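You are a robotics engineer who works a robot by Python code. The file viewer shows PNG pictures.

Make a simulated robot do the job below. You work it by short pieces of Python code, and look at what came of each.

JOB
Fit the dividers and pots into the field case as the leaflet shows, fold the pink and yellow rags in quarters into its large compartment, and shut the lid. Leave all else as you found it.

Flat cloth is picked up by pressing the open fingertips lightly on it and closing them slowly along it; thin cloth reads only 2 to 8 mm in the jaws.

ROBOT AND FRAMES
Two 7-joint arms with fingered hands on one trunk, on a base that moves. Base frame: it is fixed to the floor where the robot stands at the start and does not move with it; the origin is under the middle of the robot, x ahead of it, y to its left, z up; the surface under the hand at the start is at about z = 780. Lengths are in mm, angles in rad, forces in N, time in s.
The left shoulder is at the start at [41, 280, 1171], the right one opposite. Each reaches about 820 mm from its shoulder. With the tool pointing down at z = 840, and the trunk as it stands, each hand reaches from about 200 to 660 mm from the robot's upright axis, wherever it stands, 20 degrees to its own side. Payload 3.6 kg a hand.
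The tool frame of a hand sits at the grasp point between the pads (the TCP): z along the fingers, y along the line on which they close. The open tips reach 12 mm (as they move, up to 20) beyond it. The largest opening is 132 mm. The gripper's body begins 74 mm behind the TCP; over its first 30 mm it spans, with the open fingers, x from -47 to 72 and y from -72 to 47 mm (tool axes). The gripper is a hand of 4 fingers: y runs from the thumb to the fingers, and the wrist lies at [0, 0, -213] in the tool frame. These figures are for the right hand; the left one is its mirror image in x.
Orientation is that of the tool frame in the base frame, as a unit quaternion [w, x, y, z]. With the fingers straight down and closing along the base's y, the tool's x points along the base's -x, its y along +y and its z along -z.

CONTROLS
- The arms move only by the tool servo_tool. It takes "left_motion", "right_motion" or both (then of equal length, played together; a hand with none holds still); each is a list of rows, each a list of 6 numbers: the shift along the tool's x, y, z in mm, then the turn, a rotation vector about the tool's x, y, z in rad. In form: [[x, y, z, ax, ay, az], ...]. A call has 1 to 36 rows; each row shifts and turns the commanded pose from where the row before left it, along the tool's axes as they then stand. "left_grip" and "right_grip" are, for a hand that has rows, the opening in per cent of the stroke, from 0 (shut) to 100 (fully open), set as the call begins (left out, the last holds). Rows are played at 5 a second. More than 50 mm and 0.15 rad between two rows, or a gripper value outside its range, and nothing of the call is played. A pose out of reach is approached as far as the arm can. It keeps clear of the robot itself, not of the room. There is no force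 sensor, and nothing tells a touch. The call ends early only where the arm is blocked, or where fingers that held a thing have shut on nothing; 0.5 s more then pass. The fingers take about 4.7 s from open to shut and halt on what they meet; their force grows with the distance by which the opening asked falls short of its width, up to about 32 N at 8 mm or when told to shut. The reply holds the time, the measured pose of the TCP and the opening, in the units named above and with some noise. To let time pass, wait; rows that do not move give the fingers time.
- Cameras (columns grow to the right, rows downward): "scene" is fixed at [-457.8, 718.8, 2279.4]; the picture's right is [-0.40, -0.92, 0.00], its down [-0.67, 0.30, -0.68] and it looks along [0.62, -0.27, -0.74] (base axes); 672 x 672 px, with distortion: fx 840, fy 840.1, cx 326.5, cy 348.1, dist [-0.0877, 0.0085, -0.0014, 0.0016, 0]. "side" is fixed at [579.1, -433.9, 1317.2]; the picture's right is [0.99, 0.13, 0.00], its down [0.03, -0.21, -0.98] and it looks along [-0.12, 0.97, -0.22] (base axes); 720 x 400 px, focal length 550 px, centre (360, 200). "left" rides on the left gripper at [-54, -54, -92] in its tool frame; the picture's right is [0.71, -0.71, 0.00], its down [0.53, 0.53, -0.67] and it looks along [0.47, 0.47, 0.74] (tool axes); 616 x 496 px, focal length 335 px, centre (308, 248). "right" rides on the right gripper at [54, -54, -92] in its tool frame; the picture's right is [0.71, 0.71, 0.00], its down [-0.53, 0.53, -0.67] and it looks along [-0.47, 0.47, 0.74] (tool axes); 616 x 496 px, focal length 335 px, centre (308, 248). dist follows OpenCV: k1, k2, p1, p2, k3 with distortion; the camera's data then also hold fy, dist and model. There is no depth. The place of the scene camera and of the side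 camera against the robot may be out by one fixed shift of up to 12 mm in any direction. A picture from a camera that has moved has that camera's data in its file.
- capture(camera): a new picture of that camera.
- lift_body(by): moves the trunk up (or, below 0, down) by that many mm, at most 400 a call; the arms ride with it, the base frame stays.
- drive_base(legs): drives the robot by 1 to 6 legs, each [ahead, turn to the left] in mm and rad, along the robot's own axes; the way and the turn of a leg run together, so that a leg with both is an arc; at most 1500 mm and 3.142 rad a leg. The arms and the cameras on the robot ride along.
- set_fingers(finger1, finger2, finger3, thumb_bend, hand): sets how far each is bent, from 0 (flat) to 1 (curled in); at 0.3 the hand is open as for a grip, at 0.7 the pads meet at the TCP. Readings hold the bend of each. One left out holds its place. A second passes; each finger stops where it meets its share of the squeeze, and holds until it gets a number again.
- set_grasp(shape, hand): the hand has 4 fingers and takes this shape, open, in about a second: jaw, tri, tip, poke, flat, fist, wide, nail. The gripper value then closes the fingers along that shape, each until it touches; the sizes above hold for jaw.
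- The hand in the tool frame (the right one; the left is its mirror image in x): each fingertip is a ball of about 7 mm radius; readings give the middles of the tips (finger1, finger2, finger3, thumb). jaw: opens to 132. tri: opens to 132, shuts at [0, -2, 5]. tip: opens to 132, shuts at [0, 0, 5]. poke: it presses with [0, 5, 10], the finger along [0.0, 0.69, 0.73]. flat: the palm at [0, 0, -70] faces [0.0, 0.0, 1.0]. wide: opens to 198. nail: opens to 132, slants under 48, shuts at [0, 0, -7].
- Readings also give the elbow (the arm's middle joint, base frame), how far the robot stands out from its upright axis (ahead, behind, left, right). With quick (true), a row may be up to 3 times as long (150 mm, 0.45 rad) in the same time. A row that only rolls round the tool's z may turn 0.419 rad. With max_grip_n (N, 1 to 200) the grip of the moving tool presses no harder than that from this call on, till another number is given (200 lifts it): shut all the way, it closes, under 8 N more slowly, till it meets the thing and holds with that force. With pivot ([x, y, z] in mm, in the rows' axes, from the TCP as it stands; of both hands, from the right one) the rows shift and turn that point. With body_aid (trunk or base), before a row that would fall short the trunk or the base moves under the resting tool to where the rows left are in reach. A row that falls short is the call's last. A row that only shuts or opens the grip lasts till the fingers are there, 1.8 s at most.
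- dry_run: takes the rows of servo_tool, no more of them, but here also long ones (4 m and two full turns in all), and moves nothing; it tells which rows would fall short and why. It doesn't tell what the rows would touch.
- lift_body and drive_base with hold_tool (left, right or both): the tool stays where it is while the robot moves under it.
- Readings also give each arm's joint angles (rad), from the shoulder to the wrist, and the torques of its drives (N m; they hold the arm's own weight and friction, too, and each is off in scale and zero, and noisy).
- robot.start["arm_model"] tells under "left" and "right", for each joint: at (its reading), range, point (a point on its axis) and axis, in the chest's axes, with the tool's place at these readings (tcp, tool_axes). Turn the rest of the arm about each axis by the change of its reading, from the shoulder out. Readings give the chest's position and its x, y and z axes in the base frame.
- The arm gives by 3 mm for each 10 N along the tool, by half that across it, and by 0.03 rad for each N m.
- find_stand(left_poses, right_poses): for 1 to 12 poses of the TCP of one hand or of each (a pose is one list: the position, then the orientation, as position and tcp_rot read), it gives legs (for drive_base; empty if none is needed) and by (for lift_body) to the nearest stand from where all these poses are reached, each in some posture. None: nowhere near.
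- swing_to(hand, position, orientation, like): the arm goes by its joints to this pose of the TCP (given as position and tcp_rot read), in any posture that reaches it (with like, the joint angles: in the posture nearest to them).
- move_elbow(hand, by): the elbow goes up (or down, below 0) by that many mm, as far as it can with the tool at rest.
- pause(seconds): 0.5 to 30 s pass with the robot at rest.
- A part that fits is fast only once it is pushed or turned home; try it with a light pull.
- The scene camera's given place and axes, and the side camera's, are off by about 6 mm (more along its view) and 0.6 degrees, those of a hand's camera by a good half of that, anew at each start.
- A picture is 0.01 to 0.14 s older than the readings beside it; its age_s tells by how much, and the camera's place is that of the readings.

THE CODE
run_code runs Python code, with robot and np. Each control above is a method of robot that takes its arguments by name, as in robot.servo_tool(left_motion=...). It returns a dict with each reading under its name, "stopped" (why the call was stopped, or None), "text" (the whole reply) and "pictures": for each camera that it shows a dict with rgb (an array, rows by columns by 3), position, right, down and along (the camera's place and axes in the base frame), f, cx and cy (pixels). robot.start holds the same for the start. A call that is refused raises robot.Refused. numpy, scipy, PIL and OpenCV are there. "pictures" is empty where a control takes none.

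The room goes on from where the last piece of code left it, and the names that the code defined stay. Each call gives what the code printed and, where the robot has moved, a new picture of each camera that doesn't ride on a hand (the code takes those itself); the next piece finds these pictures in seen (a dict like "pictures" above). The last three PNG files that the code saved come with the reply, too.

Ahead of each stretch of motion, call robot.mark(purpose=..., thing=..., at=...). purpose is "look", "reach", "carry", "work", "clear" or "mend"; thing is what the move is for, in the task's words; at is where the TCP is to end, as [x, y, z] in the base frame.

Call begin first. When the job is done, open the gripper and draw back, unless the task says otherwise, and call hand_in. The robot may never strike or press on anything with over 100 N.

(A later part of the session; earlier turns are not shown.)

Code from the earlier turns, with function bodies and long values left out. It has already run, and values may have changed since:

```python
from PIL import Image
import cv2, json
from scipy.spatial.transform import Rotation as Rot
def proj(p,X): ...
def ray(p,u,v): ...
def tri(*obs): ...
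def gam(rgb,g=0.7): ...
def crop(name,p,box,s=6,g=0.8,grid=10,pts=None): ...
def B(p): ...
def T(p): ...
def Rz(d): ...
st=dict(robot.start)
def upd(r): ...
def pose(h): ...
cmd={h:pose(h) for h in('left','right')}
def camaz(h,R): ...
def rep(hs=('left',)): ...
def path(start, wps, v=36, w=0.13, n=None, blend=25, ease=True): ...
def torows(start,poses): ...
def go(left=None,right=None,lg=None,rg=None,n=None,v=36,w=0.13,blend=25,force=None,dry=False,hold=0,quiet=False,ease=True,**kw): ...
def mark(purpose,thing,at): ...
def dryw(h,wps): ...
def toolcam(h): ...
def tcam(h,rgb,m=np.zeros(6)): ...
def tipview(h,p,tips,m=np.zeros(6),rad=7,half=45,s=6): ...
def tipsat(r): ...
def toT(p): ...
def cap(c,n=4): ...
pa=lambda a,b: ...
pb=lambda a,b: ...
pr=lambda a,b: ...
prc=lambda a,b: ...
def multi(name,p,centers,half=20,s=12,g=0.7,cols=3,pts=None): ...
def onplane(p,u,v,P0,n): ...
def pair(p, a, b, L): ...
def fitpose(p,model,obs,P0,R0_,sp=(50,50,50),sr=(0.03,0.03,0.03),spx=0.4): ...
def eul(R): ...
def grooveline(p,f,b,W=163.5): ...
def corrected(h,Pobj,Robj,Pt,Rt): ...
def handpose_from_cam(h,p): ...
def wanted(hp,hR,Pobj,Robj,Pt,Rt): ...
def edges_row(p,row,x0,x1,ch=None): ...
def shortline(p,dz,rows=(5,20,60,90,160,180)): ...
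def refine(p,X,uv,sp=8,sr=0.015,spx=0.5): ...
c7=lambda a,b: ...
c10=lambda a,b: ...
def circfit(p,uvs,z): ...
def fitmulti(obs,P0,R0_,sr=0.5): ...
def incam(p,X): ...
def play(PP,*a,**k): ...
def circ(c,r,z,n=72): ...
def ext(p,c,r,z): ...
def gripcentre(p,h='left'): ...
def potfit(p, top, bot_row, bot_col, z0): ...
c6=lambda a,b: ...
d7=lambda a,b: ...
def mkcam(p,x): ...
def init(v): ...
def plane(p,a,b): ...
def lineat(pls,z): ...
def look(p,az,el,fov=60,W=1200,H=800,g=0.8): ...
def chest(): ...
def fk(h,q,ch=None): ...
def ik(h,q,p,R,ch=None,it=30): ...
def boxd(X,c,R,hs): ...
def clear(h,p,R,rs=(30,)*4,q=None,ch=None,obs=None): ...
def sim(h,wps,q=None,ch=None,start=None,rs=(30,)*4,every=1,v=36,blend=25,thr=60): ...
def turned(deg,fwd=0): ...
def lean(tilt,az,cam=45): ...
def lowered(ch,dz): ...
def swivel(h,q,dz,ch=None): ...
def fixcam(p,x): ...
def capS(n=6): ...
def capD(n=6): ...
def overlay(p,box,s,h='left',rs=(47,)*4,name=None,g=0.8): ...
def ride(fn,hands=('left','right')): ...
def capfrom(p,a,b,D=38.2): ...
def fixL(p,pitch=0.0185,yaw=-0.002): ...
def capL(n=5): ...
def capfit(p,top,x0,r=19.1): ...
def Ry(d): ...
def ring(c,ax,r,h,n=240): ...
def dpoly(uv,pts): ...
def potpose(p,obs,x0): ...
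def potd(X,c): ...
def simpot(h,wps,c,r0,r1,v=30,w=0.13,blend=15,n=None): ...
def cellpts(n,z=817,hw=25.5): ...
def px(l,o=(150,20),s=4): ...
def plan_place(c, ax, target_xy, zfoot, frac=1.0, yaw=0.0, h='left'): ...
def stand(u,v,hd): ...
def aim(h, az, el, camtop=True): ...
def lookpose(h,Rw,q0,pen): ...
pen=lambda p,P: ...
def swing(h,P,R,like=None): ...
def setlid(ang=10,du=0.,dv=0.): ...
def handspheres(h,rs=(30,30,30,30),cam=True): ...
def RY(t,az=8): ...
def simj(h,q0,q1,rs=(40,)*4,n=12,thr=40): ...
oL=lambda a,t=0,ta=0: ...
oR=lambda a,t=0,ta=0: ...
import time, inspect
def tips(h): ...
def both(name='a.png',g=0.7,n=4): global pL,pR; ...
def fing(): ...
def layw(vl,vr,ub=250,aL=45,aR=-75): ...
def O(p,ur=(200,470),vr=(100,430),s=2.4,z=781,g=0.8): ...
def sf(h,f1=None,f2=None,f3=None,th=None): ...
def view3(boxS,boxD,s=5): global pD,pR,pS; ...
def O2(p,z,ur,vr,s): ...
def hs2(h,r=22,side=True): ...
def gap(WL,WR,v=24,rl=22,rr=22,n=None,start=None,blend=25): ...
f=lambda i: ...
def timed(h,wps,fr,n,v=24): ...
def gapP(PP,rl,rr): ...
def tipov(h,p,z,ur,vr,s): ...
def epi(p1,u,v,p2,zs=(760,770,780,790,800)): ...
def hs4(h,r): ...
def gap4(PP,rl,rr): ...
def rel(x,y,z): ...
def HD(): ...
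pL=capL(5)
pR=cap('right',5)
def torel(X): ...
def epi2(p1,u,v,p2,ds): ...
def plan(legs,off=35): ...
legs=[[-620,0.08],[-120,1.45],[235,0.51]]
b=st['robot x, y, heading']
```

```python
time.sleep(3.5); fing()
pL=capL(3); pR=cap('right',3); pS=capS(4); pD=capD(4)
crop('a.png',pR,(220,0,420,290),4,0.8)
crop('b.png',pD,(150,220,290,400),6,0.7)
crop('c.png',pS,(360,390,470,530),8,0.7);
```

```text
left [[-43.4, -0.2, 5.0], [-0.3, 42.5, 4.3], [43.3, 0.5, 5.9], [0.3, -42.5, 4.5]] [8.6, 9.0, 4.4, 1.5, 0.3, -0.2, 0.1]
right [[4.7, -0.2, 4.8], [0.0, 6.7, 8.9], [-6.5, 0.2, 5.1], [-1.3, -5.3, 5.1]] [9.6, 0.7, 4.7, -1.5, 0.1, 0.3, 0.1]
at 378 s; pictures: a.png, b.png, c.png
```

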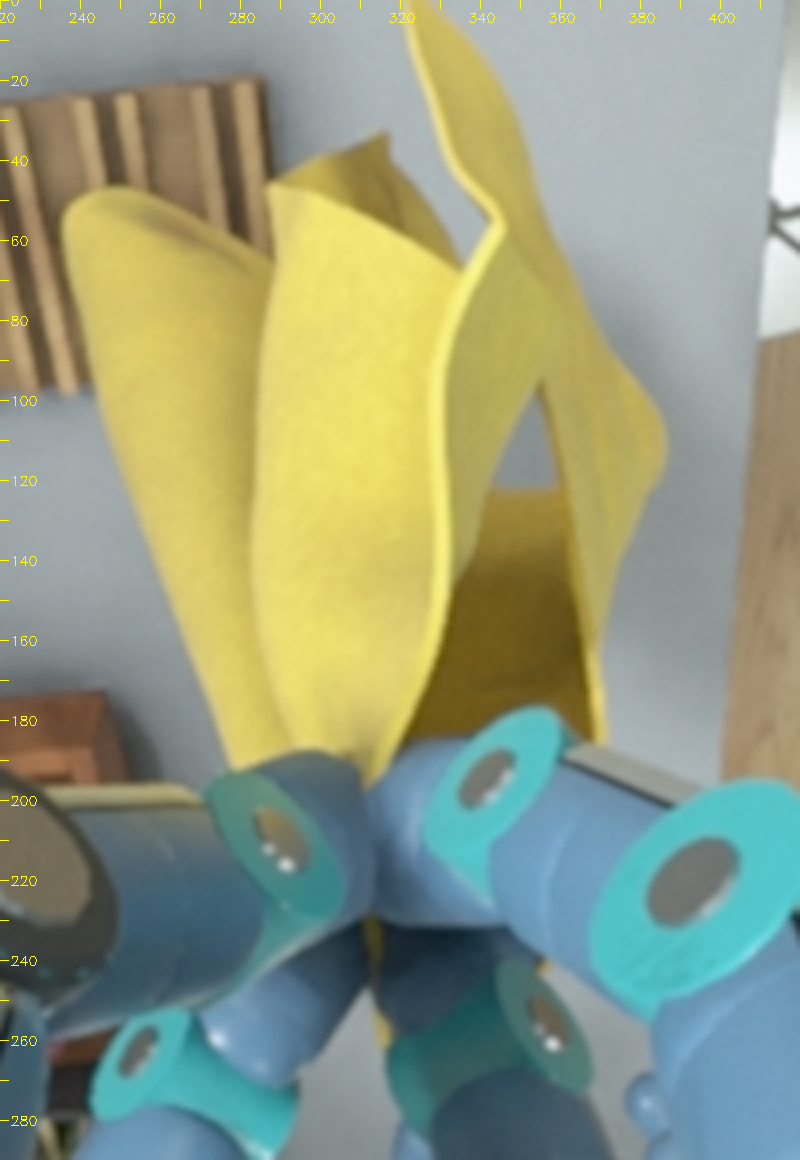

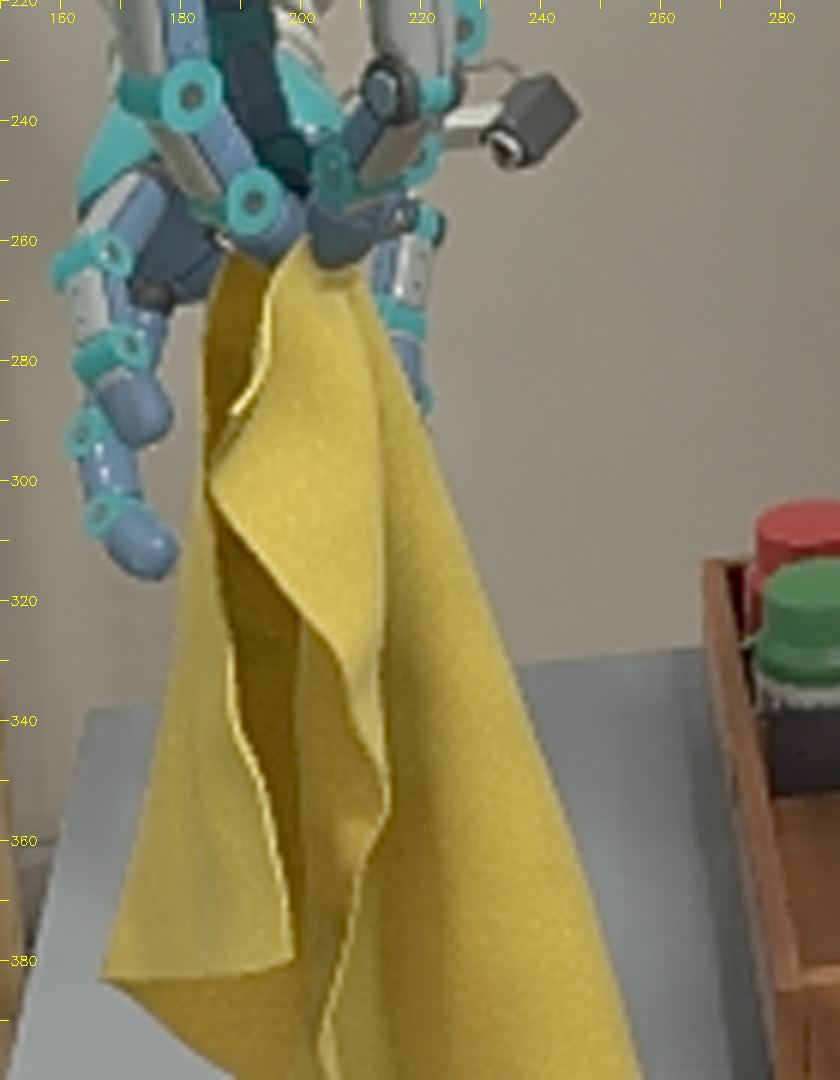

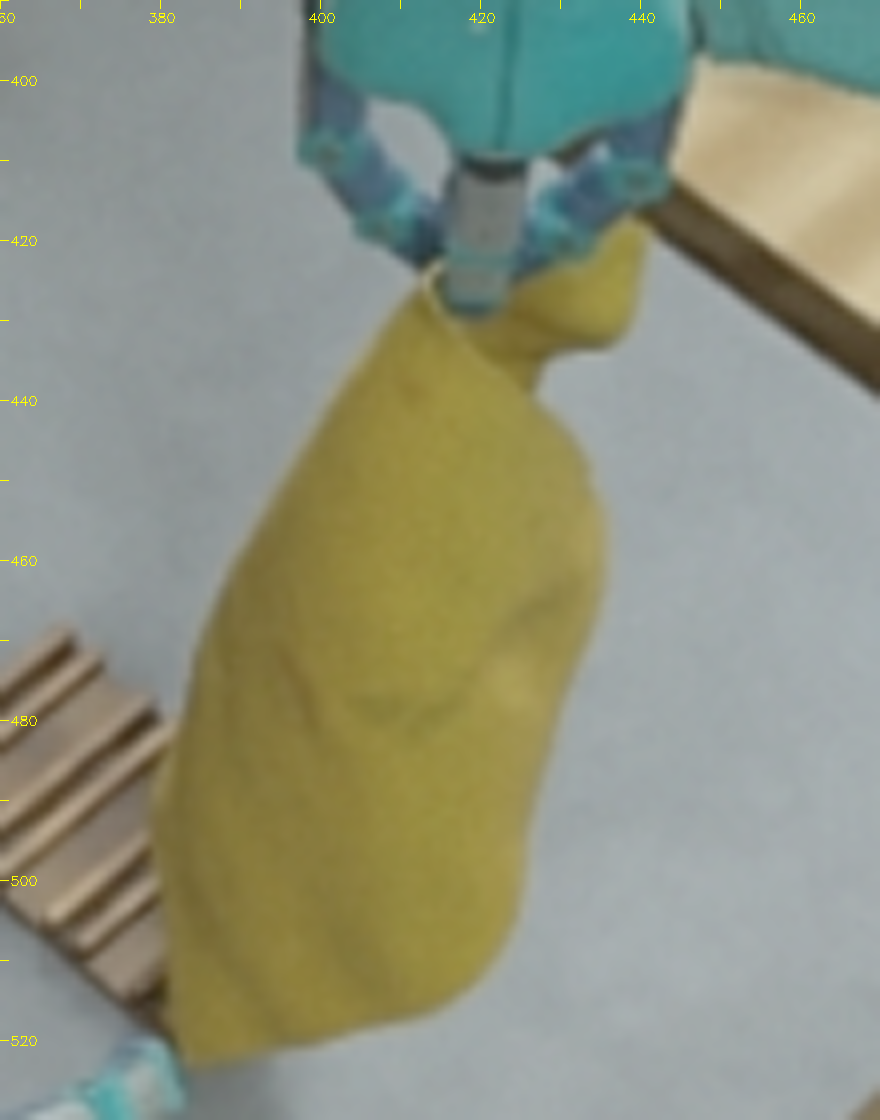

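```python
both('a.png'); pS=capS(); pD=capD()
Image.fromarray(cv2.resize(gam(pS['rgb'],0.8),None,fx=1.8,fy=1.8,interpolation=cv2.INTER_CUBIC)).save('b.png')
Image.fromarray(cv2.resize(gam(pD['rgb'],0.7),None,fx=2,fy=2,interpolation=cv2.INTER_CUBIC)).save('c.png')
rep(('left','right')); fing()
```

```text
left T [317.6 263.7 975.4] az 8.6 z [0.124, -0.812, -0.57] w 72.6 err [-0.4  0.4 -0.3] 0.004 j [0.94, 1.14, -1.0, 2.03, -1.12, 0.75, -0.06] elb [  85.4  641.5 1117. ]
right T [ 345.3   80.1 1104.5] az -94.7 z [-0.003, 0.004, -1.0] w 0.0 err [-0.2 -0.5 -0. ] 0.004 j [1.83, 0.73, -1.27, 1.75, 1.92, -1.62, -0.7] elb [ 316.1 -207.5 1295.1]
t 370.0 stopped None
left [[-43.4, -0.2, 5.0], [-0.3, 42.5, 4.3], [43.3, 0.5, 5.9], [0.3, -42.5, 4.5]] [8.6, 9.0, 4.4, 1.5, 0.3, -0.2, 0.1]
right [[4.7, -0.2, 4.8], [0.0, 6.7, 8.9], [-6.5, 0.2, 5.1], [-1.3, -5.3, 5.1]] [9.6, 0.7, 4.7, -1.5, 0.1, 0.3, 0.1]
at 378 s; pictures: a.png, b.png, c.png
```

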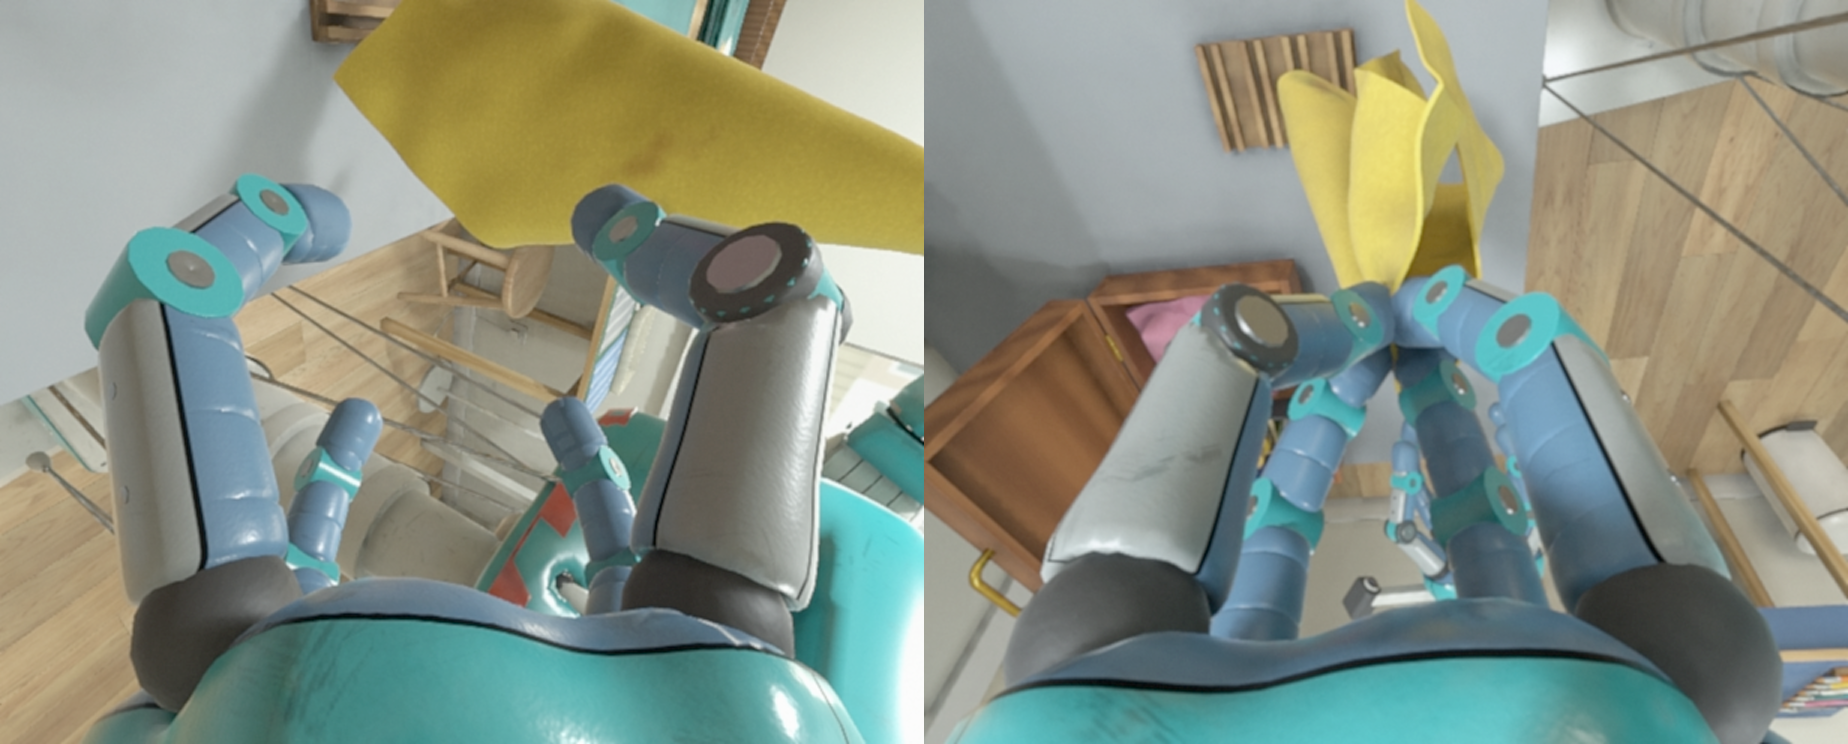

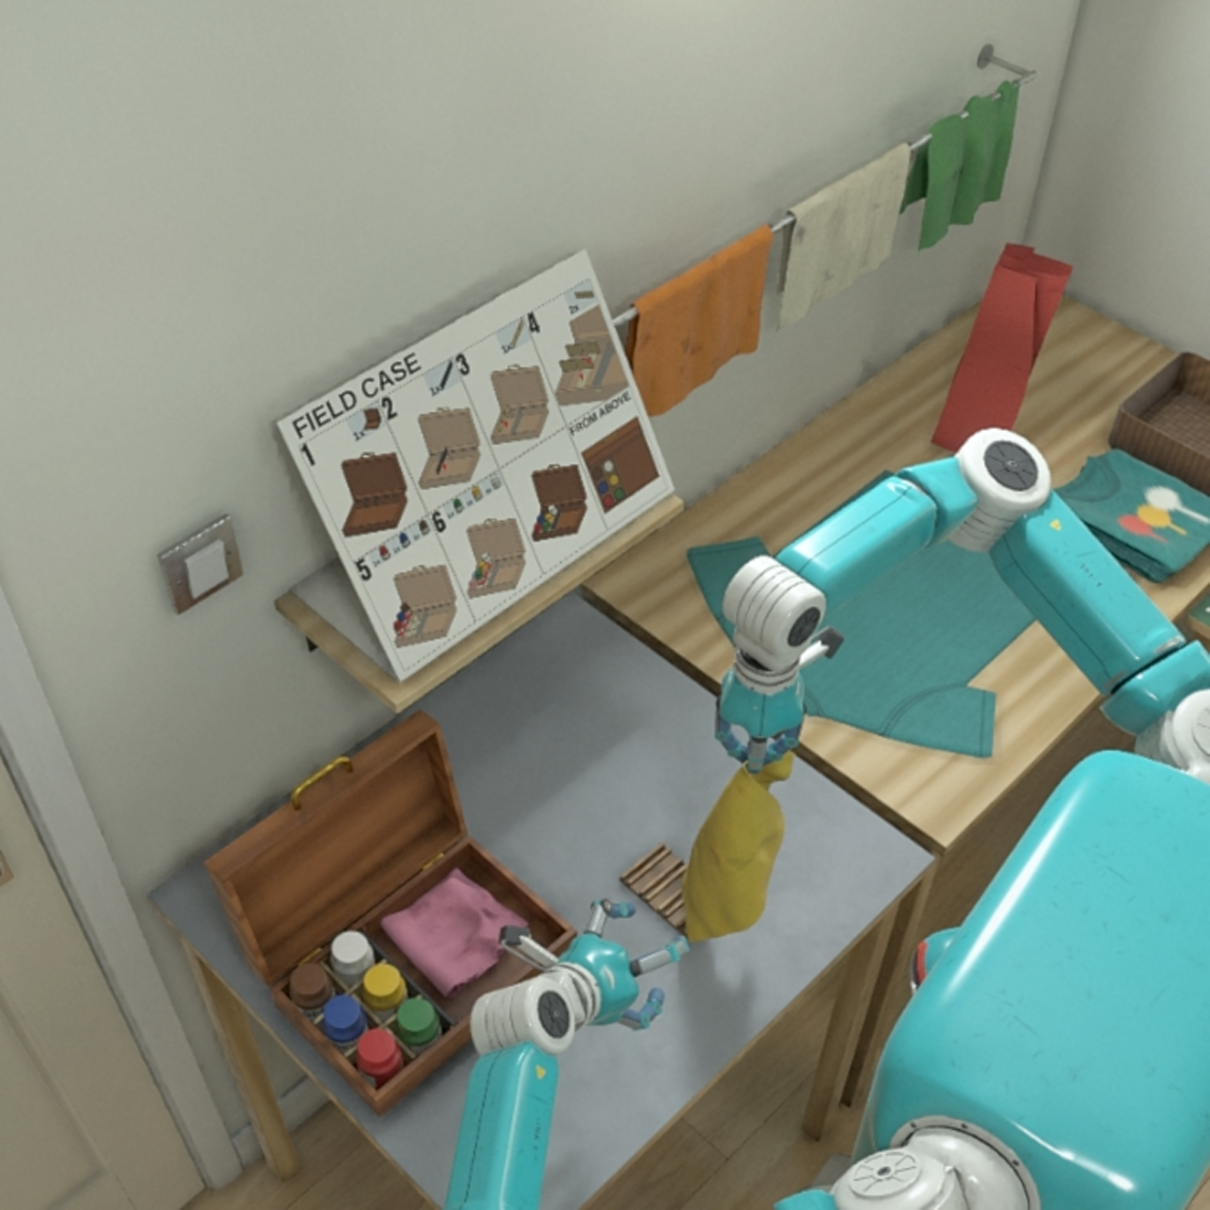

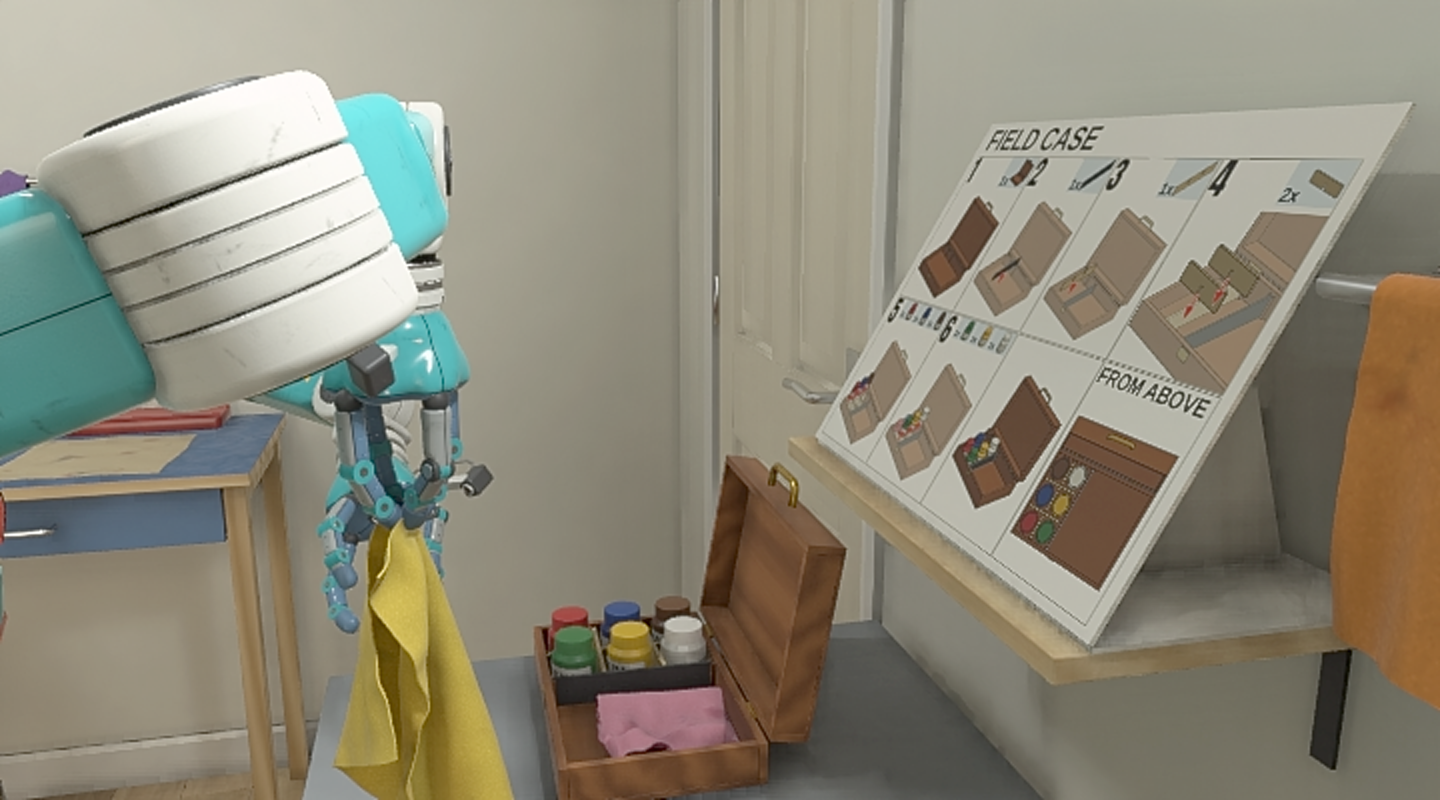

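```python
crop('a.png',pD,(150,240,280,400),7,0.7)
crop('b.png',pR,(215,0,405,240),5,0.8)
crop('c.png',pS,(360,400,460,540),8,0.8)
print(pD['position'],pR['position'],pL['position'],pS['position'])
```

```text
[ 393.4 -608.2 1323.8] [ 338.5    3.8 1197.1] [ 381.8  349.5 1028.7] [-193.7  838.6 2288.7]
at 378 s; pictures: a.png, b.png, c.png
```

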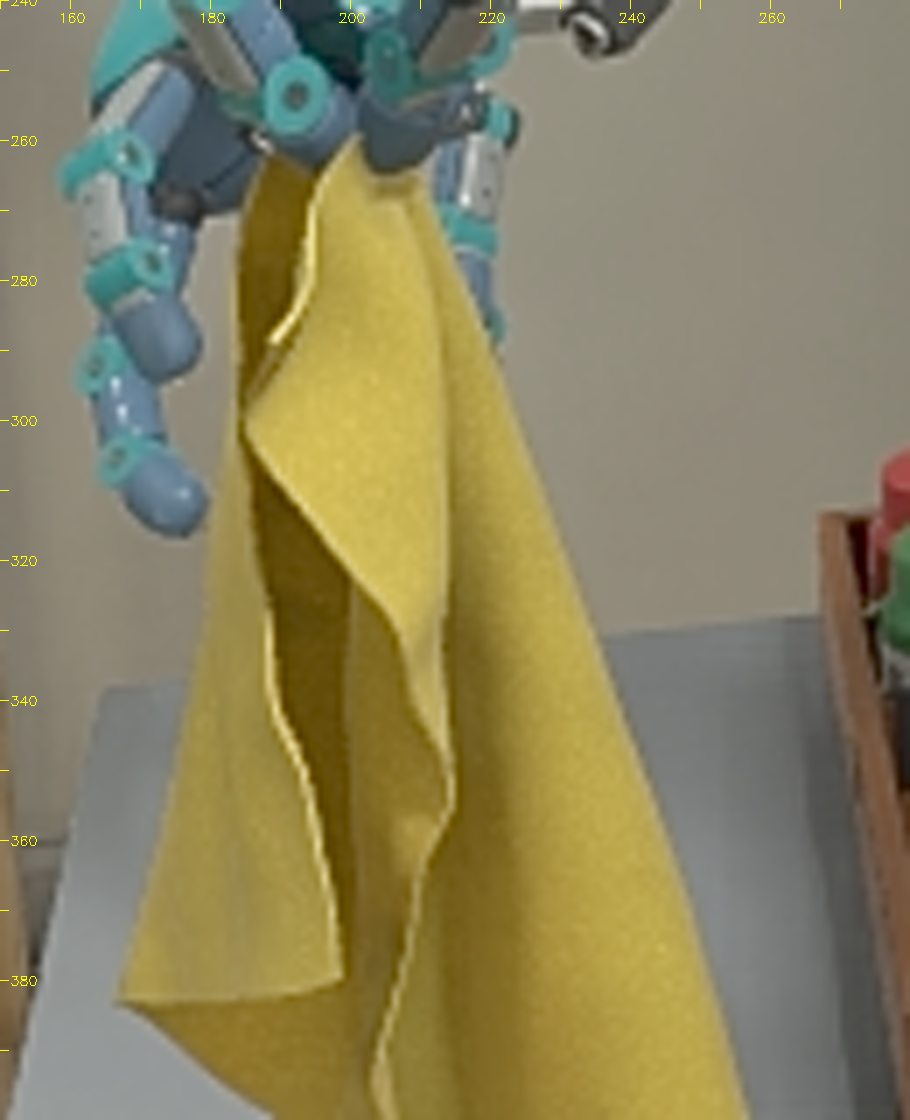

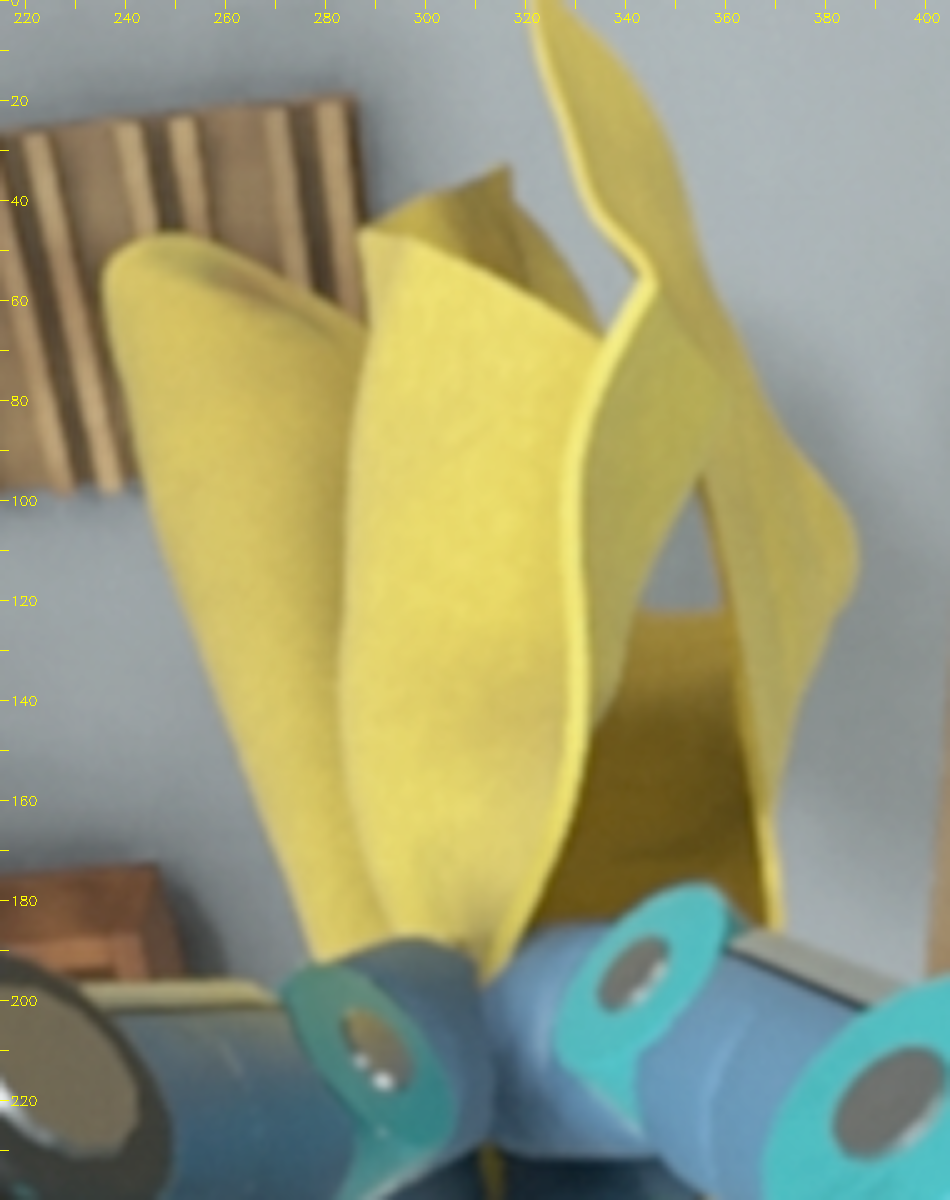

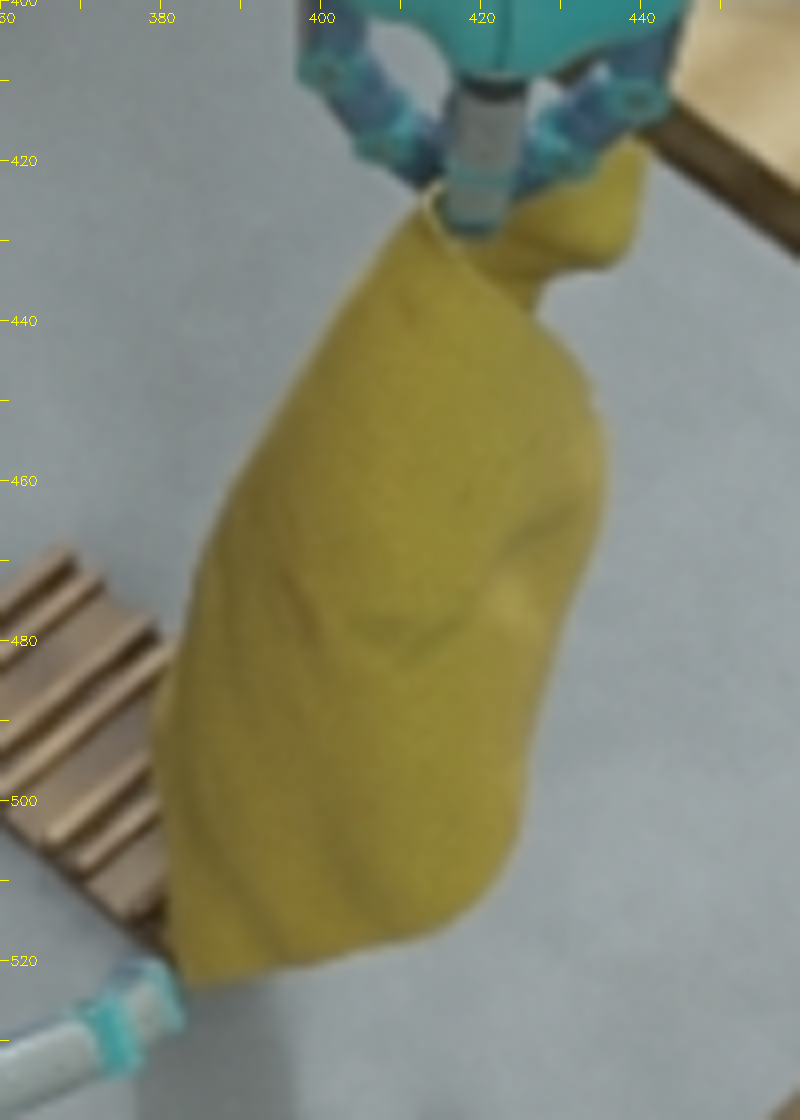

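```python
print('K1',tri((pD,199,380),(pR,322,-3)))
print('F',tri((pD,167,383),(pR,386,112),(pL,330,165)))
print('K2',tri((pS,383,523),(pL,223,51)))
print('K3',tri((pD,185,300),(pR,343,56)))
print('K3b',tri((pD,185,300),(pR,358,75)))
print('fold',tri((pD,214,353),(pR,287,46)))
epi2(pR,316,33,pD,[200,230,260,290,320,350])
epi2(pR,322,-3,pD,[200,230,260,290,320,350])
print(robot.start['arm_model']['left'])
```

```text
K1 (array([333.5,  26.4, 962.6]), [2.3, 2.3])
F (array([284.1, 119.1, 905.2]), [5.1, 5.7, 6.1])
K2 (array([357.8, 139.2, 804.6]), [1.4, 1.4])
K3 (array([ 327. ,   33.6, 1064.9]), [1.1, 1.1])
K3b (array([ 323.8,   41.1, 1062. ]), [1.4, 1.4])
fold (array([353.4,  43.8, 987.2]), [1.1, 1.1])
(316, 33) [([390.0, -111.0, 1000.0], [198.0, 348.0]), ([390.0, -106.0, 970.0], [199.0, 368.0]), ([390.0, -101.0, 941.0], [201.0, 387.0]), ([391.0, -96.0, 911.0], [202.0, 406.0]), ([391.0, -91.0, 882.0], [204.0, 424.0]), ([392.0, -86.0, 852.0], [205.0, 442.0])]
(322, -3) [([384.0, -124.0, 998.0], [194.0, 355.0]), ([383.0, -121.0, 968.0], [195.0, 377.0]), ([383.0, -118.0, 938.0], [196.0, 397.0]), ([382.0, -115.0, 909.0], [197.0, 418.0]), ([382.0, -112.0, 879.0], [198.0, 437.0]), ([381.0, -109.0, 849.0], [199.0, 457.0])]
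{'at': [0.89658, 1.59436, -0.61889, 1.94639, -1.39277, 1.71915, -0.94702], 'range': [[-1.15192, 2.96706], [-0.40143, 2.56563], [-2.56563, 2.56563], [0.03491, 2.51327], [-2.86234, 2.86234], [-2.00713, 2.00713], [-3.00197, 3.00197]], 'point': [[19.0, 214.5, 1.5], [34.7, 280.3, 8.7], [54.7, 371.0, 20.1], [128.8, 575.9, 53.4], [218.4, 546.6, 74.7], [375.1, 433.9, 107.7], [376.8, 434.2, 52.7]], 'axis': [[0.0002, -0.9553, -0.2956], [0.6237, -0.2309, 0.7468], [-0.2131, -0.9694, -0.1218], [0.2508, 0.0662, -0.9658], [-0.8002, 0.5756, -0.1684], [0.5805, 0.8139, 0.0231], [-0.0304, -0.0067, 0.9995]], 'slides': [False, False, False, False, False, False, False], 'tcp': [381.6, 435.3, -105.1], 'tool_axes': [[-0.9995, -0.0038, -0.0305], [-0.004, 1.0, 0.0066], [0.0304, 0.0067, -0.9995]]}
at 378 s; pictures: none, as the robot has not moved
```

```python
def prof(n,r=4):
    w=np.ones(n)
    for i in range(r): w[i]=w[n-1-i]=np.sin(np.pi/2*(i+0.7)/(r+0.7))
    return np.cumsum(w)/w.sum()
def slerp(R0,R1,f): return Rot.from_rotvec(Rot.from_matrix(R1@R0.T).as_rotvec()*f).as_matrix()@R0
n=25; s=prof(n,4)
p0,R0=cmd['right']; p1=np.array([340,105,1118.])
PR=[(p0+(p1-p0)*min(1,f*1.6) if False else p0+(p1-p0)*np.array([f,f,min(1,2.5*f)]),Rz(-180*f)@R0) for f in s]
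RLg=oL(28,55,-62); zl=RLg[:,2]
pg=np.array([361,139,984.]); pl1=pg-100*zl
pl0,RL0=cmd['left']
PL=[(pl0+(pl1-pl0)*f,slerp(RL0,RLg,f)) for f in s]
print(pl1,np.diff(np.r_[0,s]).max()*np.pi)
PP={'left':PL,'right':PR}
gap4(PP,25,7)
r=play(PP,dry=True)
q=sim('left',[(pl1,RLg),(pg,RLg)],every=2)
```

```text
[ 322.5  211.3 1041.4] 0.1428078323392961
[176, 173, 169, 164, 161, 158, 156, 154, 152, 148, 141, 134, 127, 121, 116, 112, 109, 106, 104, 100, 94, 86, 80, 77, 75]
every row is in reach
left fingertips at the last pose, as now bent (base frame): [[240.0, 341.0, 1014.0], [200.0, 295.0, 1013.0], [225.0, 272.0, 1063.0], [266.0, 317.0, 1064.0]]
right fingertips at the last pose, as now bent (base frame): [[286.0, 219.0, 1113.0], [289.0, 210.0, 1109.0], [280.0, 208.0, 1113.0], [279.0, 216.0, 1113.0]]
0 [319. 254. 987.] elb [  91.  641. 1127.] q [0.98, 1.16, -1.03, 2.07, -1.2, 0.69, 0.09] e0.000 {}
2 [ 322.  219. 1030.] elb [ 113.  632. 1171.] q [1.2, 1.17, -1.17, 2.26, -1.72, 0.55, 0.89] e0.000 {}
4 [ 342.  174. 1012.] elb [ 154.  597. 1145.] q [1.21, 0.98, -1.2, 2.19, -2.01, 0.62, 1.16] e0.000 {}
6 [361. 139. 984.] elb [ 179.  564. 1118.] q [1.19, 0.82, -1.23, 2.07, -2.11, 0.63, 1.19] e0.000 {}
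at 378 s; pictures: scene, side
```

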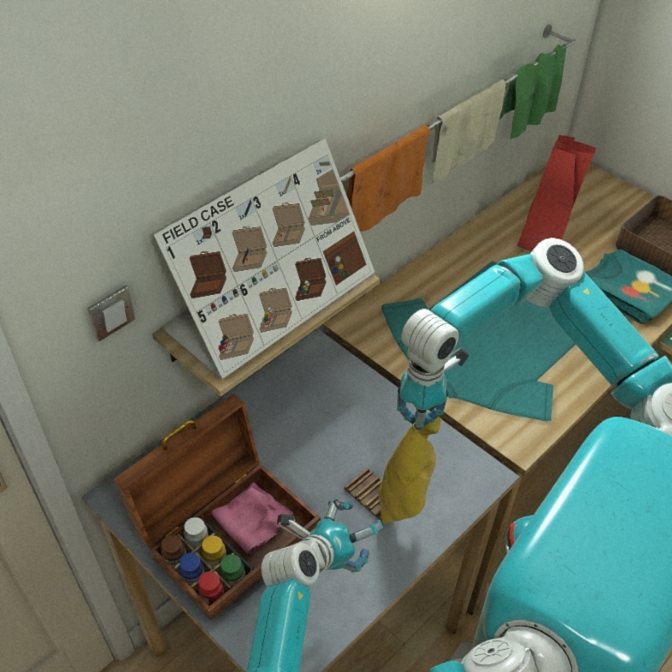

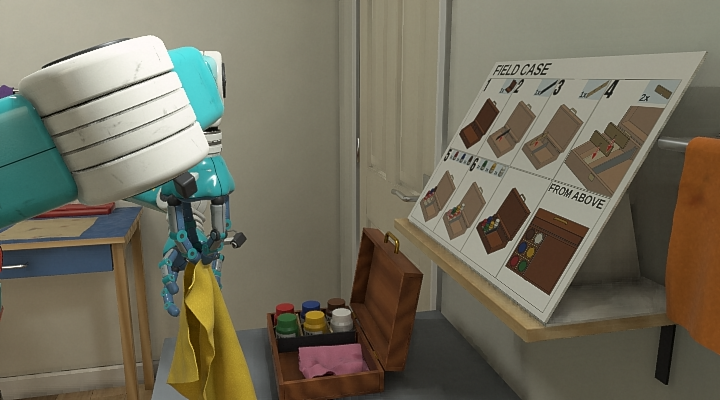

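```python
RLg=oL(28,60,-62); zl=RLg[:,2]
pl1=pg-95*zl
PL=[(pl0+(pl1-pl0)*f,slerp(RL0,RLg,f)) for f in s]
PP={'left':PL,'right':PR}
mark('reach','yellow rag, its second corner',pg)
r=play(PP,lg=28)
both('a.png'); pS=capS(); pD=capD()
a=crop(None,pS,(330,380,470,560),5,0.8); b=crop(None,pD,(130,220,290,400),5,0.7)
Image.fromarray(np.hstack([a,b])).save('b.png'); fing()
```

```text
left T [ 321.2  212.3 1031.6] az 27.7 z [0.404, -0.765, -0.502] w 35.7 err [-1.2  0.6  0.1] 0.008 j [1.07, 1.14, -1.06, 2.3, -1.91, 0.55, 1.02] elb [ 105.3  634.2 1141. ]
right T [ 338.2  104.4 1117.5] az 85.4 z [-0.001, -0.014, -1.0] w 0.0 err [-1.8 -0.6 -0.5] 0.008 j [2.2, 0.68, -1.7, 1.67, 2.23, -1.35, 2.28] elb [ 271.4 -170.  1381.1]
t 384.2 stopped None
left [[-25.0, 0.1, 4.8], [0.0, 25.1, 4.8], [24.8, -0.3, 4.6], [0.1, -24.6, 6.3]] [10.2, 4.9, 4.6, 0.9, -0.0, -0.6, -0.0]
right [[6.5, 0.1, 6.1], [0.0, 6.7, 8.9], [-6.0, 0.6, 4.6], [-0.1, -3.6, 3.4]] [8.8, 3.3, 3.8, -3.4, 0.1, 0.1, 0.2]
at 386 s; pictures: scene, side, a.png, b.png
```

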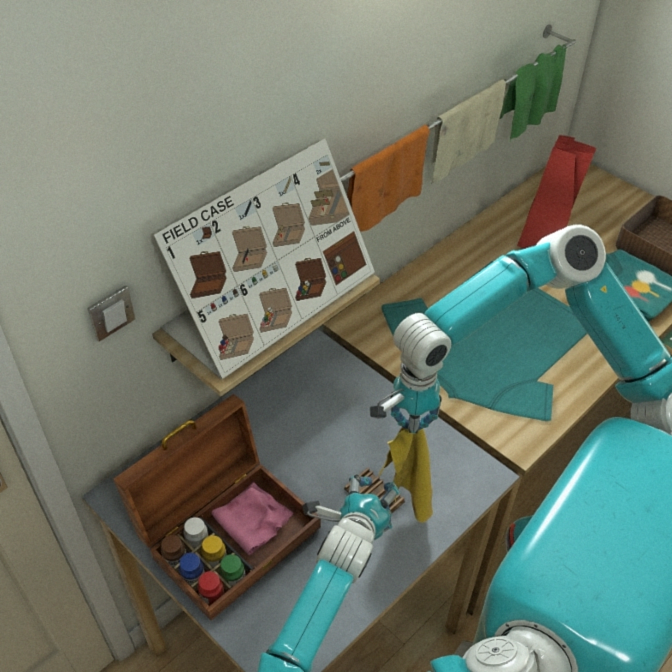

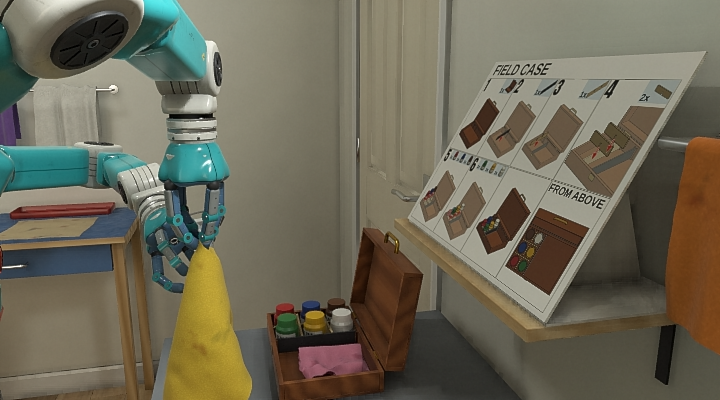

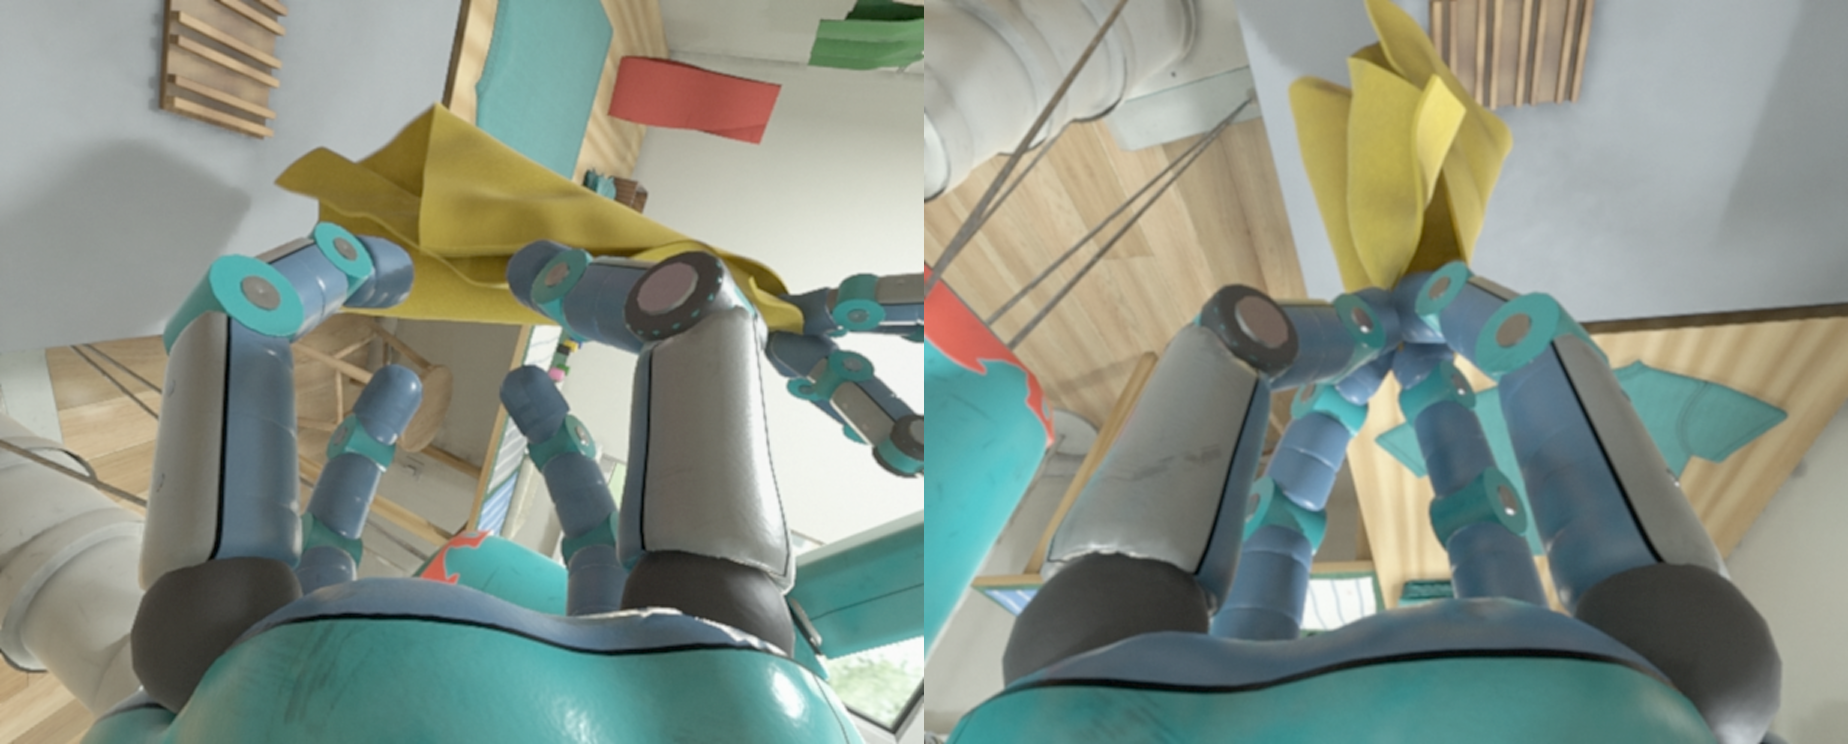

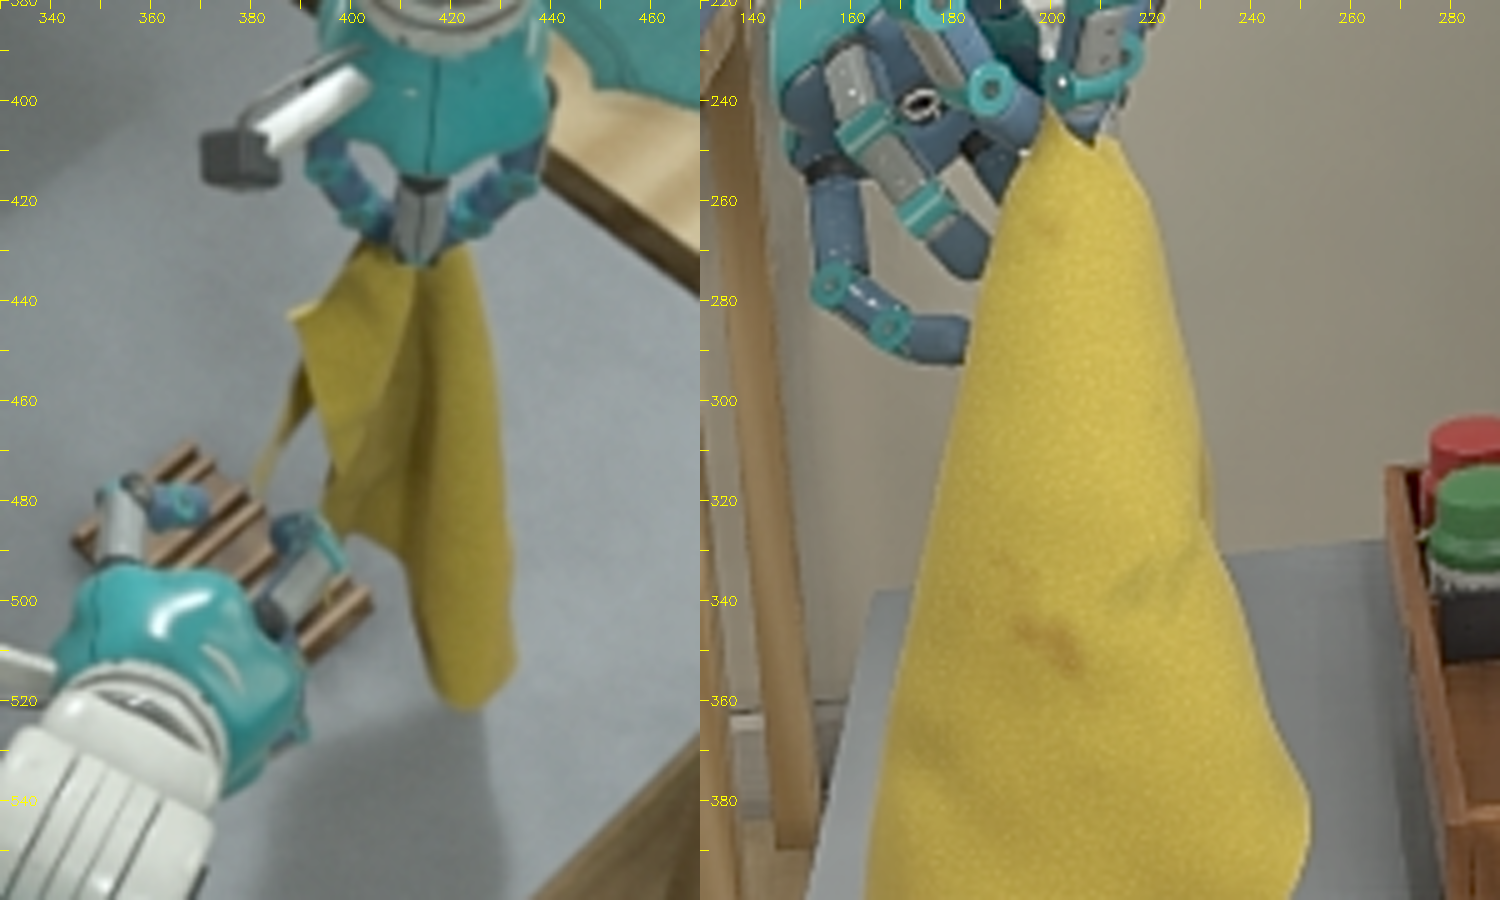

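```python
pL=capL(4); pR=cap('right',4); pS=capS(4)
crop('a.png',pL,(170,50,560,260),4,0.7)
crop('b.png',pR,(230,0,410,210),5,0.8)
crop('c.png',pS,(360,410,450,540),8,0.8)
print(pL['position'],pR['position'])
```

```text
[ 352.3  318.1 1078.2] [ 345.2  182.7 1208.8]
at 386 s; pictures: a.png, b.png, c.png
```

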